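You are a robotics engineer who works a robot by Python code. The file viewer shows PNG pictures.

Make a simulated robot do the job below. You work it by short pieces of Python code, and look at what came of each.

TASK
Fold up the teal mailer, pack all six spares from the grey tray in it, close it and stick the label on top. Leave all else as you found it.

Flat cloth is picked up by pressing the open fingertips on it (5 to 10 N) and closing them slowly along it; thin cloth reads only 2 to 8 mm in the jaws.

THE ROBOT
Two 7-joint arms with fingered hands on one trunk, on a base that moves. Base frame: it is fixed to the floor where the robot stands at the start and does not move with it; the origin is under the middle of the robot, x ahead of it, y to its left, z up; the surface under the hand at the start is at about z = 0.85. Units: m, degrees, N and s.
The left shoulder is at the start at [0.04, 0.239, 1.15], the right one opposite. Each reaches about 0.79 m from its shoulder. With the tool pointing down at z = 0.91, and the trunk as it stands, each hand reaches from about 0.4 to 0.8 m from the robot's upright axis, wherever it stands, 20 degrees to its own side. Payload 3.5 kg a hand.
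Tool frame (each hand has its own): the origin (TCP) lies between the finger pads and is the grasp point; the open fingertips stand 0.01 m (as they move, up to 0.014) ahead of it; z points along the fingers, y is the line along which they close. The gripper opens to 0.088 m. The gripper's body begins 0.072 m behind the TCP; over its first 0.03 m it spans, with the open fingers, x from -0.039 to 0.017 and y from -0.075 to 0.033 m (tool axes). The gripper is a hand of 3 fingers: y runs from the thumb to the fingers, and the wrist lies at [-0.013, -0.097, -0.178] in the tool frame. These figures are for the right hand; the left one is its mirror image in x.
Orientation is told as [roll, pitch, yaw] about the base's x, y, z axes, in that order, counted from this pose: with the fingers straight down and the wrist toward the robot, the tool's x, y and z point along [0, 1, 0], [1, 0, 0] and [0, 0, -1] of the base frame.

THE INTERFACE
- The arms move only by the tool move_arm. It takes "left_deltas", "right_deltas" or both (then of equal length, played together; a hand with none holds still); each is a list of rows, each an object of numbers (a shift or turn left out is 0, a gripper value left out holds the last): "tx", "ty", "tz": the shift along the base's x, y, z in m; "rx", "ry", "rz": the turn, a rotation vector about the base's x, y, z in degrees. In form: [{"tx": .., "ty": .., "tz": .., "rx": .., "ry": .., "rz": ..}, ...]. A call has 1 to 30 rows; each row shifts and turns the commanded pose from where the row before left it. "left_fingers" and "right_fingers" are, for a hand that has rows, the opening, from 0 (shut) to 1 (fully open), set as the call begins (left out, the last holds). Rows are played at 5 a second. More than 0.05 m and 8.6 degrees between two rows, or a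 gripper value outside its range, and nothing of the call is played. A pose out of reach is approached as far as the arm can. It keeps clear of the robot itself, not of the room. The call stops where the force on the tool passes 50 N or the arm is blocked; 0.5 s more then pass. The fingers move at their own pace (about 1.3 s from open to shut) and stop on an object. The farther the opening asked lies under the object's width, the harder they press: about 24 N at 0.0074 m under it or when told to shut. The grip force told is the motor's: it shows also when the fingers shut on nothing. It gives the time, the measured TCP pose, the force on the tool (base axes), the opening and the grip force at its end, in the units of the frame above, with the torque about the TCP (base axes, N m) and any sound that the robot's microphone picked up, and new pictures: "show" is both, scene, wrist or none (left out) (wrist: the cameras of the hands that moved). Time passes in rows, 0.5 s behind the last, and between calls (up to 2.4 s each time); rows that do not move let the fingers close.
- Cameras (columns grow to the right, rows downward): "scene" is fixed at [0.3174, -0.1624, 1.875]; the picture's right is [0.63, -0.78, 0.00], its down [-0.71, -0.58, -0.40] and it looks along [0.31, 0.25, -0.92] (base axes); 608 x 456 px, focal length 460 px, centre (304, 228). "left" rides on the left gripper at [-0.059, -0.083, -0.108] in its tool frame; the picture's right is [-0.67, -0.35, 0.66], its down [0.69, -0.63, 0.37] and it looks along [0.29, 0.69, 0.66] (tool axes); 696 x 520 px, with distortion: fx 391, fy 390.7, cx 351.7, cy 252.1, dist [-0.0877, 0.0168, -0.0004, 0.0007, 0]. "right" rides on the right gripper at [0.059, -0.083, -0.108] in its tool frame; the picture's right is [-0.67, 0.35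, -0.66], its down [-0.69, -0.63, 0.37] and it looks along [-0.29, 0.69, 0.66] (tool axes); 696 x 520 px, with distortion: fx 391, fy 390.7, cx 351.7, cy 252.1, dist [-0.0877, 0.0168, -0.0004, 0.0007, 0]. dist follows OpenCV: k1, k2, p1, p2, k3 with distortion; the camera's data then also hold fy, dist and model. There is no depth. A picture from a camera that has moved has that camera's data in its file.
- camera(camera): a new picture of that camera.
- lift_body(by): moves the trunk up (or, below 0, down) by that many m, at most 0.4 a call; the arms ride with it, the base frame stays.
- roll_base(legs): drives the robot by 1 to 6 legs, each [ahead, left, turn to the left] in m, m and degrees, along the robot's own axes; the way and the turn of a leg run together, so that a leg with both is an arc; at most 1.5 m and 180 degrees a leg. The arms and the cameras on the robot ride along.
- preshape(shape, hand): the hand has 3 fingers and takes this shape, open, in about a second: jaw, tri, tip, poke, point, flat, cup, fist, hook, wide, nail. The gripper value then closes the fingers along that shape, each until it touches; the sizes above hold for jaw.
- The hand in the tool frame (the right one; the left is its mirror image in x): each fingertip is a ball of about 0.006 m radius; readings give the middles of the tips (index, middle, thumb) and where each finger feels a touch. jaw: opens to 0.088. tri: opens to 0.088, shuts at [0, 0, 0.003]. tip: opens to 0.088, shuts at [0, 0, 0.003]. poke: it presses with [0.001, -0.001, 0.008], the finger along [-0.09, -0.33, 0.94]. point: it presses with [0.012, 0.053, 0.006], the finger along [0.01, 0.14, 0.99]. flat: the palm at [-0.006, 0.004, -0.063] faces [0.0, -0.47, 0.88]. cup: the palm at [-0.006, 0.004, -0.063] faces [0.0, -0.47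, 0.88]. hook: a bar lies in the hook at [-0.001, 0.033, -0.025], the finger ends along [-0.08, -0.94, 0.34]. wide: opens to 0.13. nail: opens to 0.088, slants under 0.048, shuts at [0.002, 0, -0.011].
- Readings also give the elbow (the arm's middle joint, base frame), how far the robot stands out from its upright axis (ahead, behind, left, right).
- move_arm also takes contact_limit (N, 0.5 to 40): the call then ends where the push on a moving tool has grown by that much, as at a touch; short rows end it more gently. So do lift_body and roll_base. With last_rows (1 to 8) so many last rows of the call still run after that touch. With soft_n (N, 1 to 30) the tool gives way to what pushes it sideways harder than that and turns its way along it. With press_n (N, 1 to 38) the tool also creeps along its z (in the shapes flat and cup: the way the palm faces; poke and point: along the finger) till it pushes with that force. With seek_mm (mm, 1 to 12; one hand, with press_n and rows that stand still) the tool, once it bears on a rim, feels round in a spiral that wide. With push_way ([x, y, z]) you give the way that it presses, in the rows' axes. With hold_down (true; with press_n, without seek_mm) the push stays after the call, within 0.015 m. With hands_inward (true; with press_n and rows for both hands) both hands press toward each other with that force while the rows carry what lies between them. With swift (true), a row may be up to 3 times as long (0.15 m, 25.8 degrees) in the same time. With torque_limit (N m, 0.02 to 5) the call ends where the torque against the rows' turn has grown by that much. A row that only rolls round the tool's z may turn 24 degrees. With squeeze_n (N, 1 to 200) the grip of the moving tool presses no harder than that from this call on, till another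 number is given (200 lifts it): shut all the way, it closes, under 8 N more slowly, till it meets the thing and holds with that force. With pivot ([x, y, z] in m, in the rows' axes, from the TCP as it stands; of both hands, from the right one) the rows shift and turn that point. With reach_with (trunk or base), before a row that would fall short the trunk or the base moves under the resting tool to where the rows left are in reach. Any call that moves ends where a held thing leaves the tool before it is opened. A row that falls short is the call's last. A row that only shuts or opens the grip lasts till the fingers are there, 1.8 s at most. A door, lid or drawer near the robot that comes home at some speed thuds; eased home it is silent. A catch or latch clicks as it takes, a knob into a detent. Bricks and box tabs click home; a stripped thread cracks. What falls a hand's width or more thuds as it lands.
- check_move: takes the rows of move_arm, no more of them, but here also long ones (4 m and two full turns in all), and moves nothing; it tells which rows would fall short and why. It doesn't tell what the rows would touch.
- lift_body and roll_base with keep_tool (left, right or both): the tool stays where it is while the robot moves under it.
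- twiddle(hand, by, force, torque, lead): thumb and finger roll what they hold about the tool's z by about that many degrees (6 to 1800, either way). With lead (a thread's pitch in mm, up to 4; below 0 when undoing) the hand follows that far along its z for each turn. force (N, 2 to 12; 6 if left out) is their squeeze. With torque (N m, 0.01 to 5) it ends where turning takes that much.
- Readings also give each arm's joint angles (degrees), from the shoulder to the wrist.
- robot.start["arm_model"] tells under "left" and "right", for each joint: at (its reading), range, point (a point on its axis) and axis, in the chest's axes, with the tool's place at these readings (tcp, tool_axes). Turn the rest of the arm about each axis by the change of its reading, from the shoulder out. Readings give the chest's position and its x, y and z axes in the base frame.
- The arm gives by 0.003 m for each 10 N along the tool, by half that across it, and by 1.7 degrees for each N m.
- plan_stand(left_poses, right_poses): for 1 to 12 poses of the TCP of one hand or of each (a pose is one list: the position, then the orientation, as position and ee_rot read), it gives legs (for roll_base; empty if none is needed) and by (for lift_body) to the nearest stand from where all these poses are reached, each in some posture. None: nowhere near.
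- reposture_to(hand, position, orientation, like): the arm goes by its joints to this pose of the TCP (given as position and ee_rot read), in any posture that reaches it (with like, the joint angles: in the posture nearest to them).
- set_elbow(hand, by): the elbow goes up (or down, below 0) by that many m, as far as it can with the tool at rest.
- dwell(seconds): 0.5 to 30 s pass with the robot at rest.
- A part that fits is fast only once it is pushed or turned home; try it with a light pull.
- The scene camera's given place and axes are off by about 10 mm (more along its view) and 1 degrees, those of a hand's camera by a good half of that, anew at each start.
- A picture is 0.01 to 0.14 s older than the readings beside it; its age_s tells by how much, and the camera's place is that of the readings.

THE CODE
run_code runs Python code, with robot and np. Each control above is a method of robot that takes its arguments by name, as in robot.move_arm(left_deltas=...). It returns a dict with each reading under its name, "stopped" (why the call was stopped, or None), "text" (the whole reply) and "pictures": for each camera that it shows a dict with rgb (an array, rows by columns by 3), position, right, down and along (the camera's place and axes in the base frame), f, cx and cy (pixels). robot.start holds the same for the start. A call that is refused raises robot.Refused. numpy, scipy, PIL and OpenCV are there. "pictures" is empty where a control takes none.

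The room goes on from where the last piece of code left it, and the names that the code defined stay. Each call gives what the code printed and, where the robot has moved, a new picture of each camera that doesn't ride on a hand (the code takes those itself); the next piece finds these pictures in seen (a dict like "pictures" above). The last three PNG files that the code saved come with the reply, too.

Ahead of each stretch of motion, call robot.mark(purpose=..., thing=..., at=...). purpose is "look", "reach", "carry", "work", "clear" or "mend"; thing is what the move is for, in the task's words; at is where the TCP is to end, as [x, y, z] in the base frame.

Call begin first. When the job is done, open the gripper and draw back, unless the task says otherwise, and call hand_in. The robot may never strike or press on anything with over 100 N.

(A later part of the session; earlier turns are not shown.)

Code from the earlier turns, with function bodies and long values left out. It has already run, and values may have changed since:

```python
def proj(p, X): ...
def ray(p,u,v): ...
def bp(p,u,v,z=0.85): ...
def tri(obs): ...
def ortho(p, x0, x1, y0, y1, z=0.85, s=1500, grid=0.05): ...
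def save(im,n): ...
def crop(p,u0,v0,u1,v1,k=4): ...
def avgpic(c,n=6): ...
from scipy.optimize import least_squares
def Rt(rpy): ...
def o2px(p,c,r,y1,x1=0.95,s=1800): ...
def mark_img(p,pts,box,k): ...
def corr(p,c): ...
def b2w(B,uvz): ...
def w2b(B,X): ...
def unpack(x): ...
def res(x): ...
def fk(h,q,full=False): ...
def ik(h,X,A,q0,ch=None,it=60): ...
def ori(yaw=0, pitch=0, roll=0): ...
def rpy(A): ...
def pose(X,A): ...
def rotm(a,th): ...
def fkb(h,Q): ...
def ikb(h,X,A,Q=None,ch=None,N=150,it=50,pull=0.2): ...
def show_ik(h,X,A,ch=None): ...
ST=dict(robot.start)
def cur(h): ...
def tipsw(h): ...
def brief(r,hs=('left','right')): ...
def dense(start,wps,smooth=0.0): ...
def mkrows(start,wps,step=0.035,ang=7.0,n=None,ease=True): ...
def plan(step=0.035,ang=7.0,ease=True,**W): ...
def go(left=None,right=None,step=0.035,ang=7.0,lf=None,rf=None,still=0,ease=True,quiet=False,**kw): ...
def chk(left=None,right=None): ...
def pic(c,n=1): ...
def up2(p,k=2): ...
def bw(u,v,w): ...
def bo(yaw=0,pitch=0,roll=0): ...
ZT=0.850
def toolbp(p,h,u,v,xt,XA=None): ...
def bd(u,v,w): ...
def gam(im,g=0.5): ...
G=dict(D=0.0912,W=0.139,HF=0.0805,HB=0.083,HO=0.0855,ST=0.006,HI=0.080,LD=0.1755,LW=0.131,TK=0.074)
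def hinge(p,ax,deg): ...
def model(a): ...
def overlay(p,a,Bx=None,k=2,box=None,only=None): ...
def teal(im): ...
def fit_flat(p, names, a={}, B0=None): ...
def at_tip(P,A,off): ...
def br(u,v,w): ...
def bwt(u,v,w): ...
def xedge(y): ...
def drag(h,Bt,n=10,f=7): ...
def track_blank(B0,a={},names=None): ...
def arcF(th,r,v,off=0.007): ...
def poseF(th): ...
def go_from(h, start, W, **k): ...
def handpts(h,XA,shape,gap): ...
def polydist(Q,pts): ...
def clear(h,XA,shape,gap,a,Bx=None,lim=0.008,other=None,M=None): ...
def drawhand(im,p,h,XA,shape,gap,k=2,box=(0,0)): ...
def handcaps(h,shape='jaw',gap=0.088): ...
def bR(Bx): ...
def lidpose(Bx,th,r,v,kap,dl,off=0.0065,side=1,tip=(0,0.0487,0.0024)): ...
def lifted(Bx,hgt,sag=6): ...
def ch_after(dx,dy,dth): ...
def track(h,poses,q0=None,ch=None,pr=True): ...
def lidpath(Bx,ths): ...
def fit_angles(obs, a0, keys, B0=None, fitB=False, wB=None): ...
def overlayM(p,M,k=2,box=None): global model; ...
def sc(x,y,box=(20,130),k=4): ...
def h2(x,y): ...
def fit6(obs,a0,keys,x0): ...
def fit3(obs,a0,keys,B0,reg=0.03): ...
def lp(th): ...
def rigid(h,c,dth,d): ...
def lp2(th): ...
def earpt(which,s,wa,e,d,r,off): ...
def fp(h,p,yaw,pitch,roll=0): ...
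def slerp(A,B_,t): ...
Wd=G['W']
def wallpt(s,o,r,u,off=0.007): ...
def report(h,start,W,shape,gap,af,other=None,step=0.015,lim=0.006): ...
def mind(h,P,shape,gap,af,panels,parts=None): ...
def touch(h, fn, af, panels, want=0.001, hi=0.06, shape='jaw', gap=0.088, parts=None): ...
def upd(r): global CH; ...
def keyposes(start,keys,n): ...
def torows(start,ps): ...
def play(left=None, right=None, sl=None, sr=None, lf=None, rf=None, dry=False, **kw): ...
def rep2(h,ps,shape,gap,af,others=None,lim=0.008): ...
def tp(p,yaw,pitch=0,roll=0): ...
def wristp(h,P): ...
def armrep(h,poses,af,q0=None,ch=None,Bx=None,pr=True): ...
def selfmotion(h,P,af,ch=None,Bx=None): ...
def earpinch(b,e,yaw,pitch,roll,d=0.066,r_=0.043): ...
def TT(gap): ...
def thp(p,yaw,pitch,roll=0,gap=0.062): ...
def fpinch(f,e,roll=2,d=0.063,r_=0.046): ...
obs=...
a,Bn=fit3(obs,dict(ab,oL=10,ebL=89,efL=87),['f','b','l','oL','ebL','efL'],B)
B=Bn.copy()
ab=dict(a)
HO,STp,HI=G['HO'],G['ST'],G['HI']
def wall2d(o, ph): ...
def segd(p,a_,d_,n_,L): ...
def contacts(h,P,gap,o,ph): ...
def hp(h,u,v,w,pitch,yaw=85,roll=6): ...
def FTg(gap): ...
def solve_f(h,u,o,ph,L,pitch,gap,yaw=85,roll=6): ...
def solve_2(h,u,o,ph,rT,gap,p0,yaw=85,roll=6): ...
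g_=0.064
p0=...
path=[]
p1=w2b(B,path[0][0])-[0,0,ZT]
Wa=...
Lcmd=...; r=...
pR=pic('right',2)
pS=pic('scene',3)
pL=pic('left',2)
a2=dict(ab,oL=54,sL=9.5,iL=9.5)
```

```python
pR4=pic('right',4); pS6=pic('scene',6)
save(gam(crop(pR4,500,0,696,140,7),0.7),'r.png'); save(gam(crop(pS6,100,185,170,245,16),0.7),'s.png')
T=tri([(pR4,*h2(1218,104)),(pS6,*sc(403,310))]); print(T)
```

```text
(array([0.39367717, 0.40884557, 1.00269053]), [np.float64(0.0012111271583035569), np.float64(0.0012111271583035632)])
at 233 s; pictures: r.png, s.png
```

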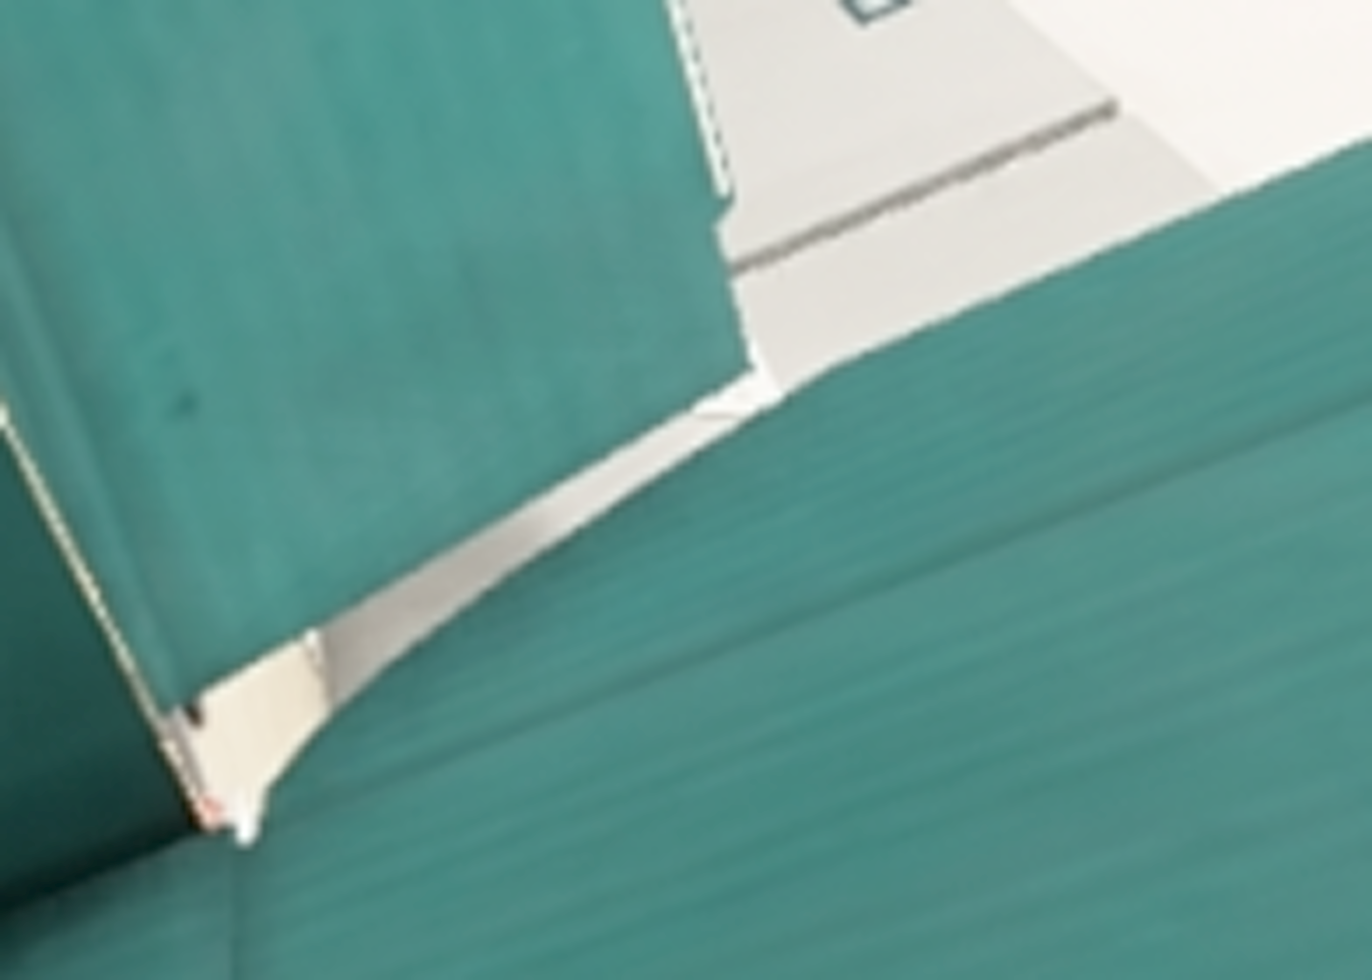

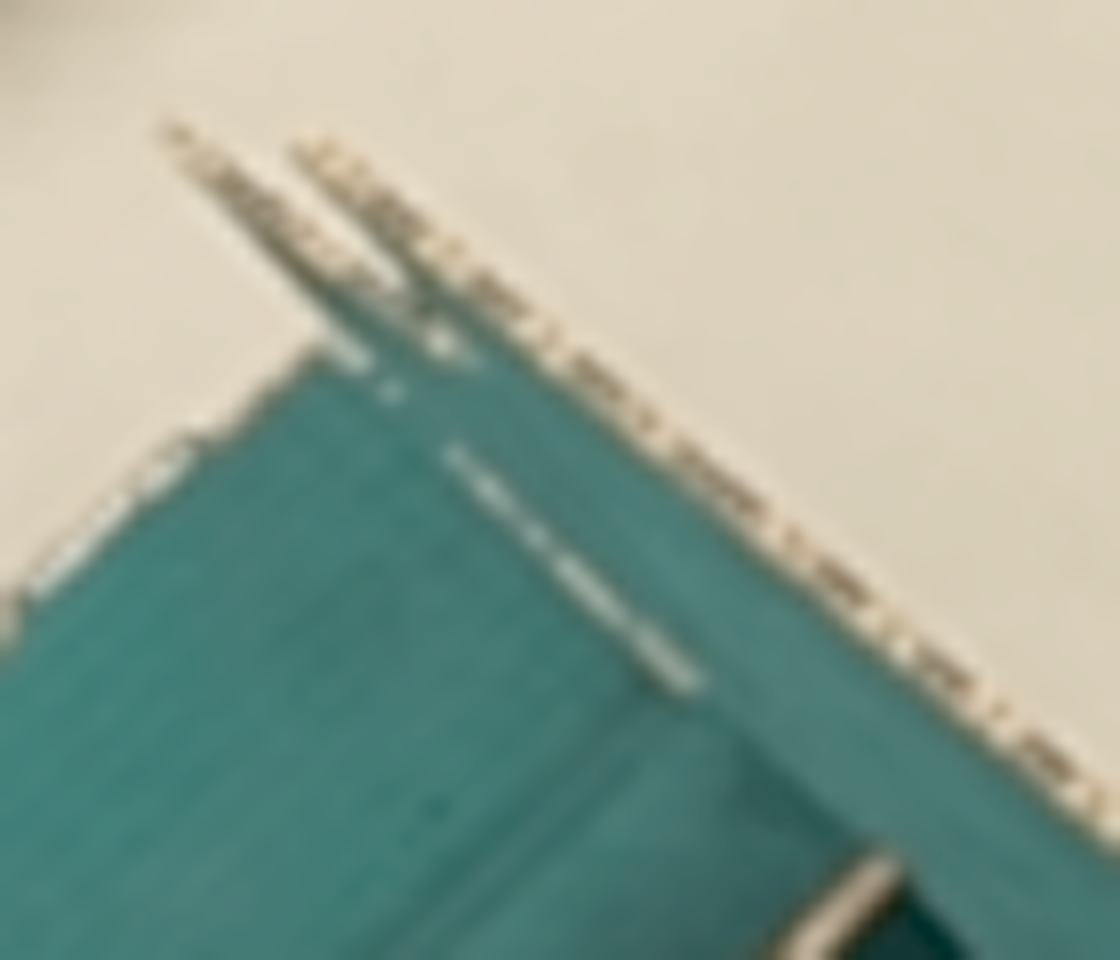

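```python
pathA=[solve_f('left',u,o,ph,L,pit,g_,yaw=yaw) for o,ph,L,pit,u,yaw in ((60,24,0.046,-46,-0.03,82),(64,30,0.046,-46,-0.018,83))]
pathB=[solve_f('left',u,o,ph,L,pit,g_,yaw=85) for o,ph,L,pit,u in ((66,48,0.048,-46,0.0),(65,68,0.05,-46,0.008))]
p0=-50
for o,ph,rT in ((69,85,0.066),(79,91,0.063),(88,97,0.06)):
    P,p0=solve_2('left',0.008,o,ph,rT,g_,p0); pathB.append(P); print(o,ph,round(p0),np.round(np.array(contacts('left',P,g_,o,ph))*1000))
robot.mark(purpose='work',thing='left side wall of the teal mailer',at=[float(x) for x in pathB[-1][0]])
r=go_from('left',Lcmd,pathA,step=0.01,contact_limit=4.5)
if not r['stopped']:
    Lcmd=pathA[-1]; r=go_from('left',Lcmd,pathB,step=0.013,ang=5); Lcmd=pathB[-1]; brief(r,['right'])
pR=pic('right',2); pS=pic('scene',3); pL=pic('left',2); a2=dict(ab,oL=88,sL=48.5,iL=48.5)
save(overlay(pS,a2,B,4,(20,130,340,456)),'s.png'); save(overlay(pL,a2,B,2),'l.png'); save(overlay(pR,a2,B,2),'r.png')
```

```text
69 85 -50 [ 0. 56.  0. 66.]
79 91 -37 [-0. 57.  0. 63.]
88 97 -25 [ 0. 58.  0. 60.]
t 234.7 stopped: None
  left [0.2868, 0.4054, 0.9575] [5.5, -46.3, -83.3] F [-1.7, 5.3, 1.0] gap 0.0635 grip 0.1 q [5, 49, 6, 113, 141, -68, -51]
  | left_touch: [-, [0.0083, 0.0517, -0.0049], -]
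  | right_still pressing with: 14
  | right_touch: [[0.0048, -0.0032, 0.0025], [-0.0091, -0.0031, 0.0046], [-0.0007, -0.0057, 0.0016]]
  | left joints allow a turn about the tool's z of: [210.0, -40.0]
   miss [0.8 0.8 2.5]
t 237.6 stopped: None
  left [0.3185, 0.3144, 0.931] [5.7, -26.1, -85.4] F [-1.9, 19.1, 1.1] gap 0.0612 grip 0.1 q [29, 54, -19, 114, 112, -61, -27]
  | left_touch: [[-0.0088, 0.0371, 0.0092], [0.0076, 0.0564, -0.0339], -]
  | right_still pressing with: 14
  | right_touch: [[0.0065, -0.0079, 0.0], -, [0.007, -0.0125, 0.0028]]
  | left joints allow a turn about the tool's z of: [230.0, -120.0]
   miss [1.2 4.9 1.9]
t 237.6 stopped: None
  right [0.3313, 0.0563, 0.8931] [-12.9, 0.5, 87.4] F [6.7, -16.3, 14.0] gap 0.0 grip 21.9 q [62, 50, -51, 94, 113, -72, -36]
  | left_touch: [[-0.0088, 0.0371, 0.0092], [0.0076, 0.0564, -0.0339], -]
  | right_still pressing with: 14
  | right_touch: [[0.0065, -0.0079, 0.0], -, [0.007, -0.0125, 0.0028]]
  | left joints allow a turn about the tool's z of: [230.0, -120.0]
at 238 s; pictures: scene, s.png, l.png, r.png
```

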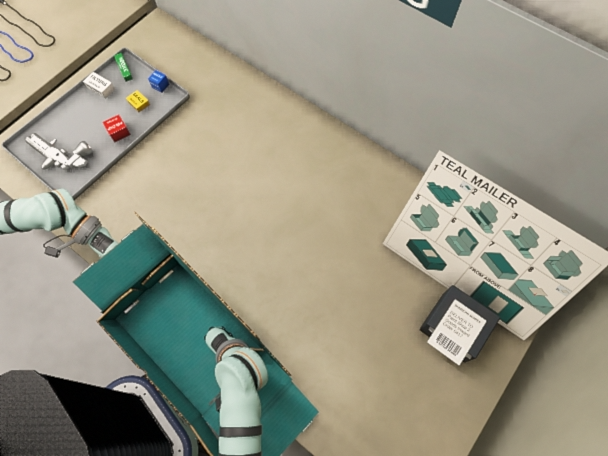

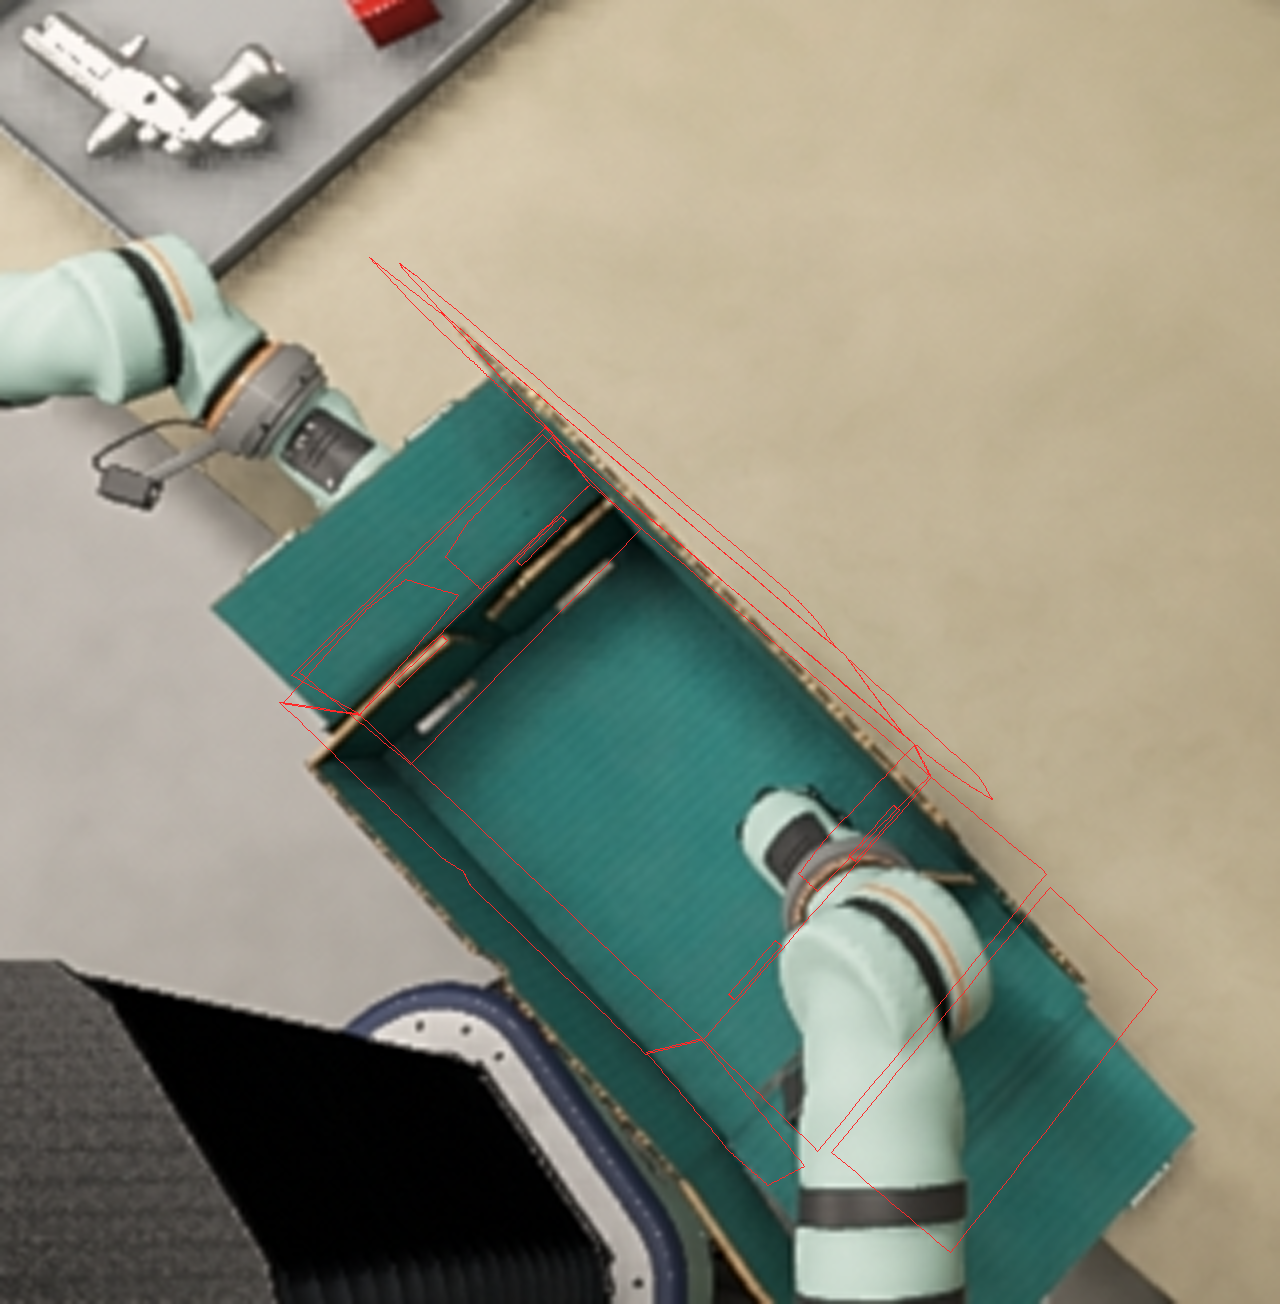

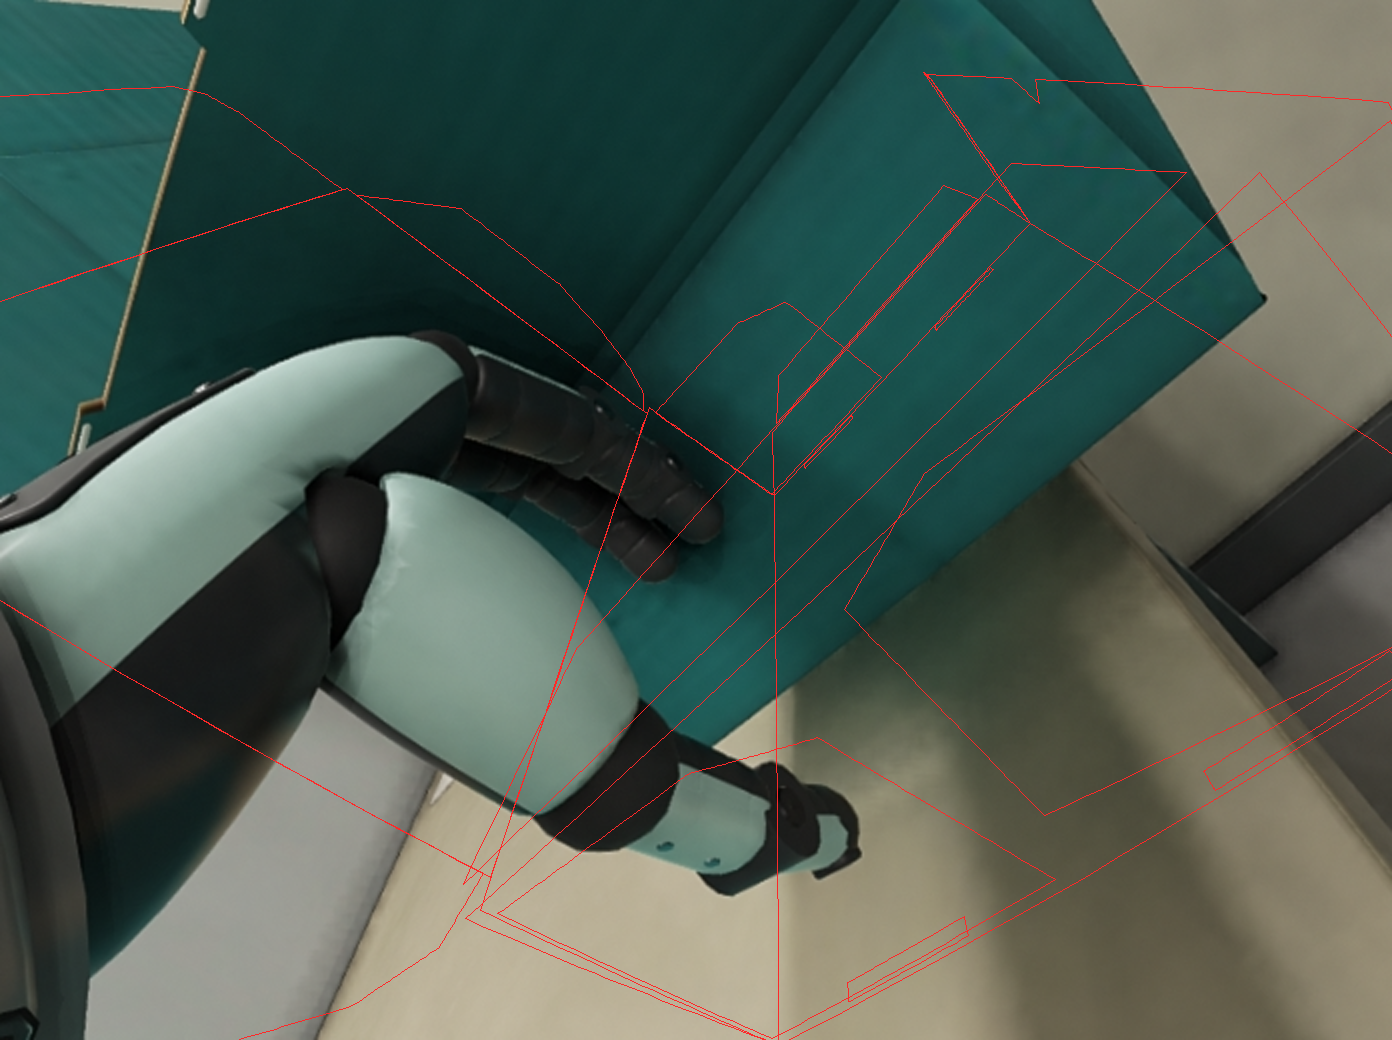

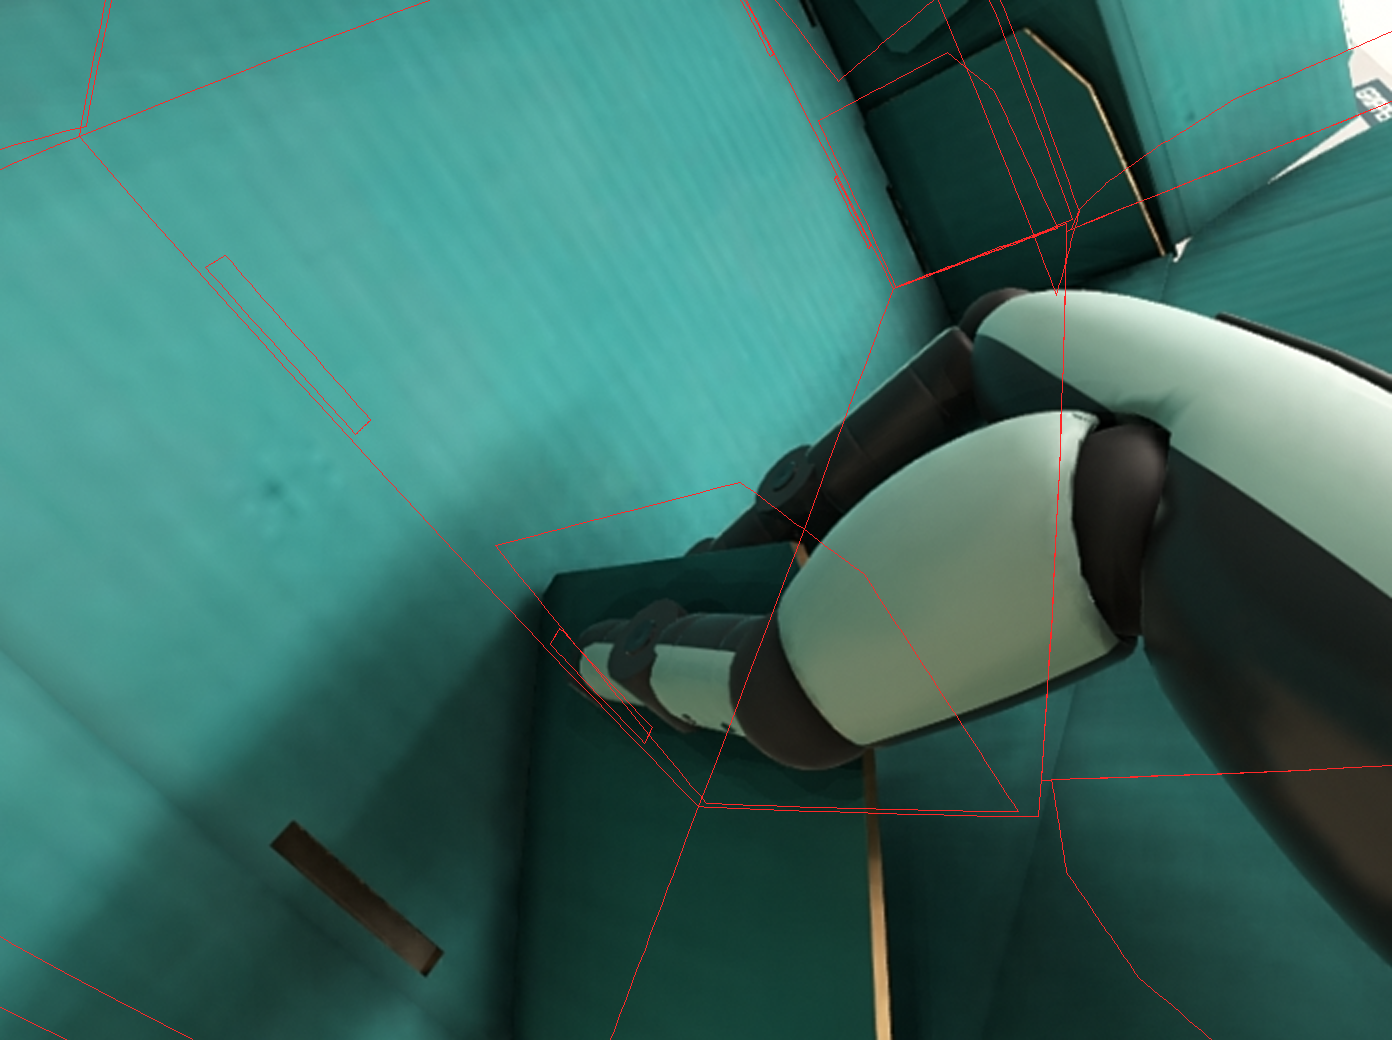

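```python
save(gam(crop(pS,60,180,340,456,4),0.7),'s.png'); save(gam(crop(pR,380,0,696,200,4),0.7),'r.png')
```

```text
at 238 s; pictures: s.png, r.png
```

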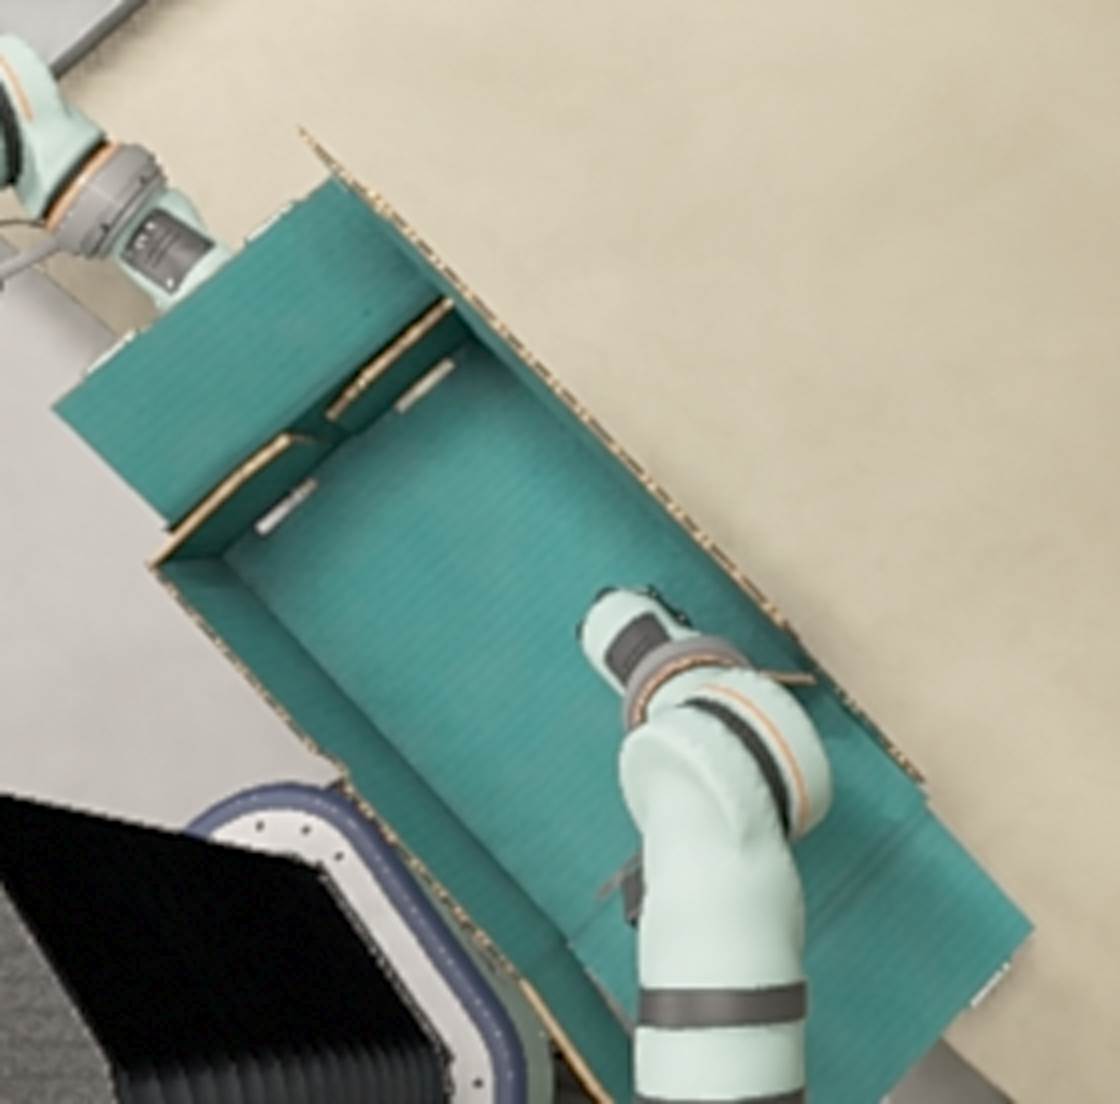

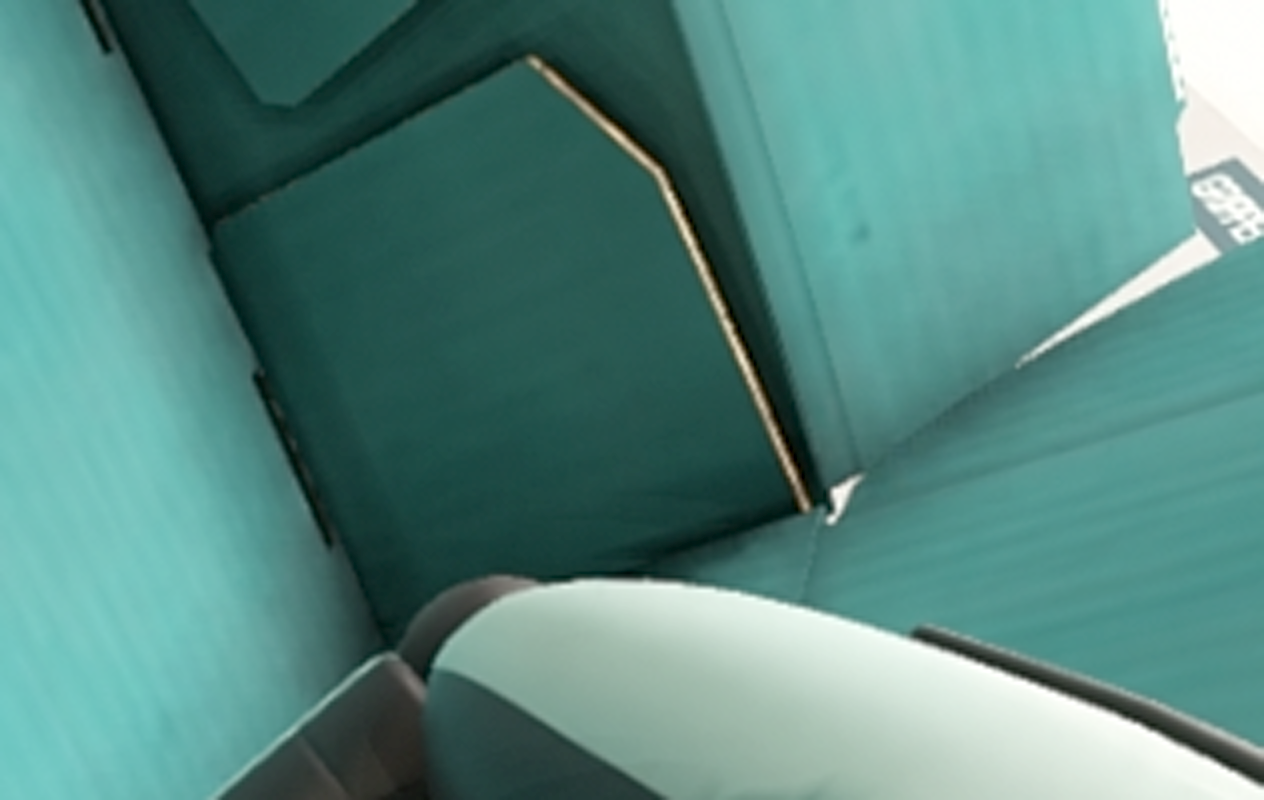

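```python
s2=lambda x,y:sc(x,y,(60,180),4); r2=lambda x,y:(380+x/4-.5,y/4-.5)
obs=[(pS,'iL',1,s2(52,407)),(pS,'iL',2,s2(335,178)),(pS,'front',5,s2(152,566)),(pS,'base',3,s2(222,555)),(pS,'dL',5,s2(301,127)),(pS,'base',0,s2(566,942)),(pS,'oL',1,s2(166,528)),(pS,'ebL',2,s2(330,415)),(pS,'efL',2,s2(292,438)),
(pL,'oL',0,h2(1266,298)),(pL,'iL',1,h2(230,-30)),(pR,'iL',2,r2(1197,230)),(pR,'ebL',2,r2(530,57)),(pR,'ebL',3,r2(662,175)),(pR,'ebL',4,r2(808,510)),(pR,'oL',2,r2(826,492)),(pS,'iR',2,s2(1034,927)),(pS,'oR',2,s2(928,800))]
obs=[o for o in obs if not (o[0] is pL and o[1]=='iL')]
M6,a6,x6=fit6(obs,dict(ab,oL=88,sL=-20,iL=-20,oR=6,ebR=135),['f','b','l','oL','sL','iL','oR','ebL','efL'],[0.29,0.135,0.865,6,0,-4])
save(overlayM(pS,M6,4,(60,180,340,456)),'s.png'); save(overlayM(pR,M6,2),'r.png')
print(M6['base'].round(3)); print(tipsw('left').round(3),tipsw('right').round(3))
```

```text
[0.289  0.1402 0.8712] [  7.1   0.4  -5.6  77.7  90.2   1.9  85.5 -21.3 -23.    3.6  88.6  89. ] rms 0.6
[[ 0.185  0.012  0.856]
 [ 0.366 -0.006  0.855]
 [ 0.393  0.268  0.889]
 [ 0.212  0.286  0.891]]
[[0.317 0.281 0.943]
 [0.33  0.283 0.944]
 [0.316 0.347 0.912]] [[0.327 0.051 0.892]
 [0.339 0.049 0.897]
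 [0.322 0.042 0.889]]
at 238 s; pictures: s.png, r.png
```

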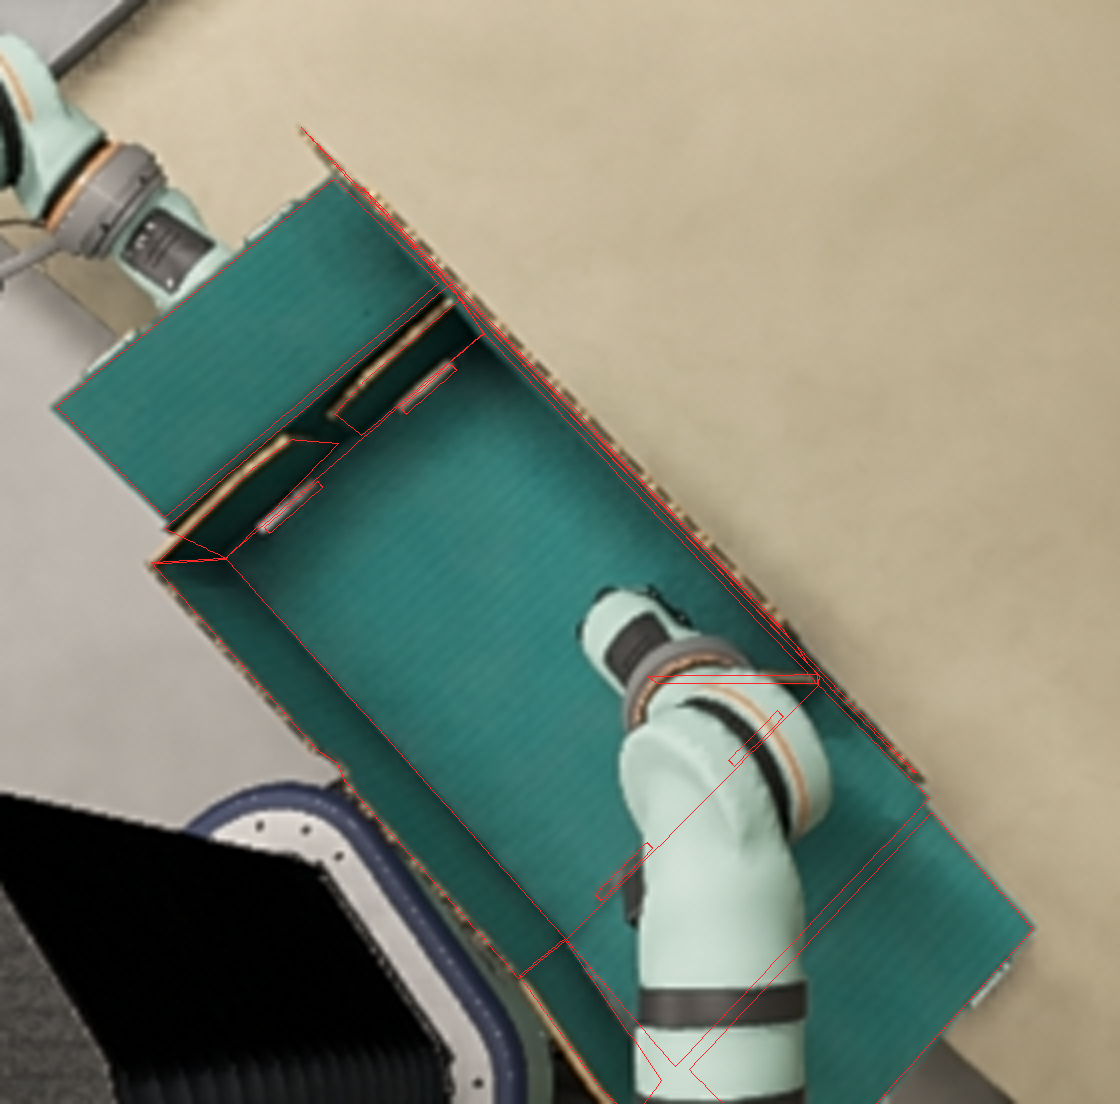

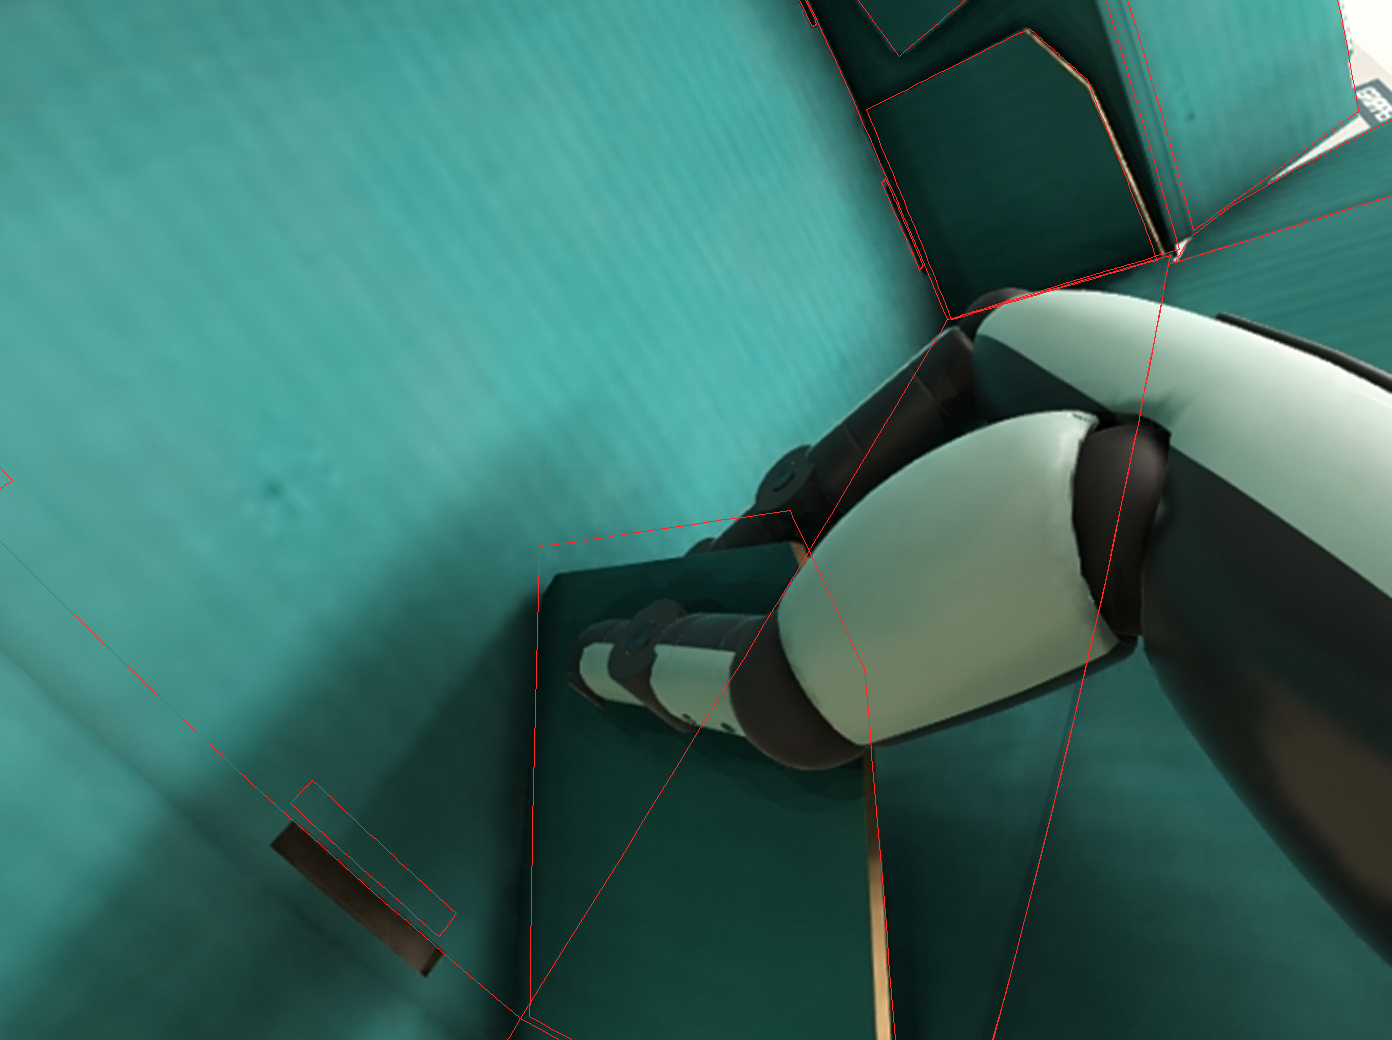

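```python
A=Lcmd[1]; X=Lcmd[0]
A2=ori(-88,-36,6)
W=[(X+[0,0.011,-0.006],A),(X+[0.001,0.02,-0.022],A),(X+[0.002,0.028,-0.034],A),(X+[0.004,0.05,-0.03],slerp(A,A2,0.3)),(X+[0.006,0.085,-0.012],A2)]
for P in W: print((P[0]+P[1]@TT(g_)).round(3),(P[0]+P[1]@FTg(g_)).round(3))
robot.mark(purpose='mend',thing='left side wall of the teal mailer',at=[float(x) for x in W[-1][0]])
r=go_from('left',Lcmd,W,step=0.009); Lcmd=W[-1]; brief(r,['right'])
pR=pic('right',2); pS=pic('scene',3); pL=pic('left',2)
save(crop(pS,60,180,340,456,4),'s.png'); save(crop(pL,0,0,696,520,2),'l.png'); save(crop(pR,0,0,696,520,2),'r.png')
```

```text
[0.315 0.354 0.905] [0.32  0.285 0.937]
[0.316 0.363 0.889] [0.321 0.294 0.921]
[0.317 0.371 0.877] [0.322 0.302 0.909]
[0.319 0.392 0.879] [0.324 0.325 0.915]
[0.322 0.424 0.893] [0.325 0.362 0.937]
t 240.7 stopped: None
  left [0.3246, 0.3948, 0.9187] [5.6, -36.0, -87.7] F [-0.2, 0.5, 0.2] gap 0.0629 grip 0.0 q [17, 53, -5, 103, 138, -71, -51]
  | right_still pressing with: 14
  | right_touch: [[0.006, -0.005, 0.0004], -, [0.0084, -0.0086, 0.0024]]
  | left joints allow a turn about the tool's z of: [210.0, -40.0]
   miss [1.3 0.3 1.6]
t 240.7 stopped: None
  right [0.3291, 0.0601, 0.886] [-12.7, 0.3, 87.6] F [2.1, -3.3, 12.6] gap 0.0 grip 22.2 q [61, 50, -51, 94, 112, -72, -36]
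  | right_still pressing with: 14
  | right_touch: [[0.006, -0.005, 0.0004], -, [0.0084, -0.0086, 0.0024]]
  | left joints allow a turn about the tool's z of: [210.0, -40.0]
at 241 s; pictures: scene, s.png, l.png, r.png
```

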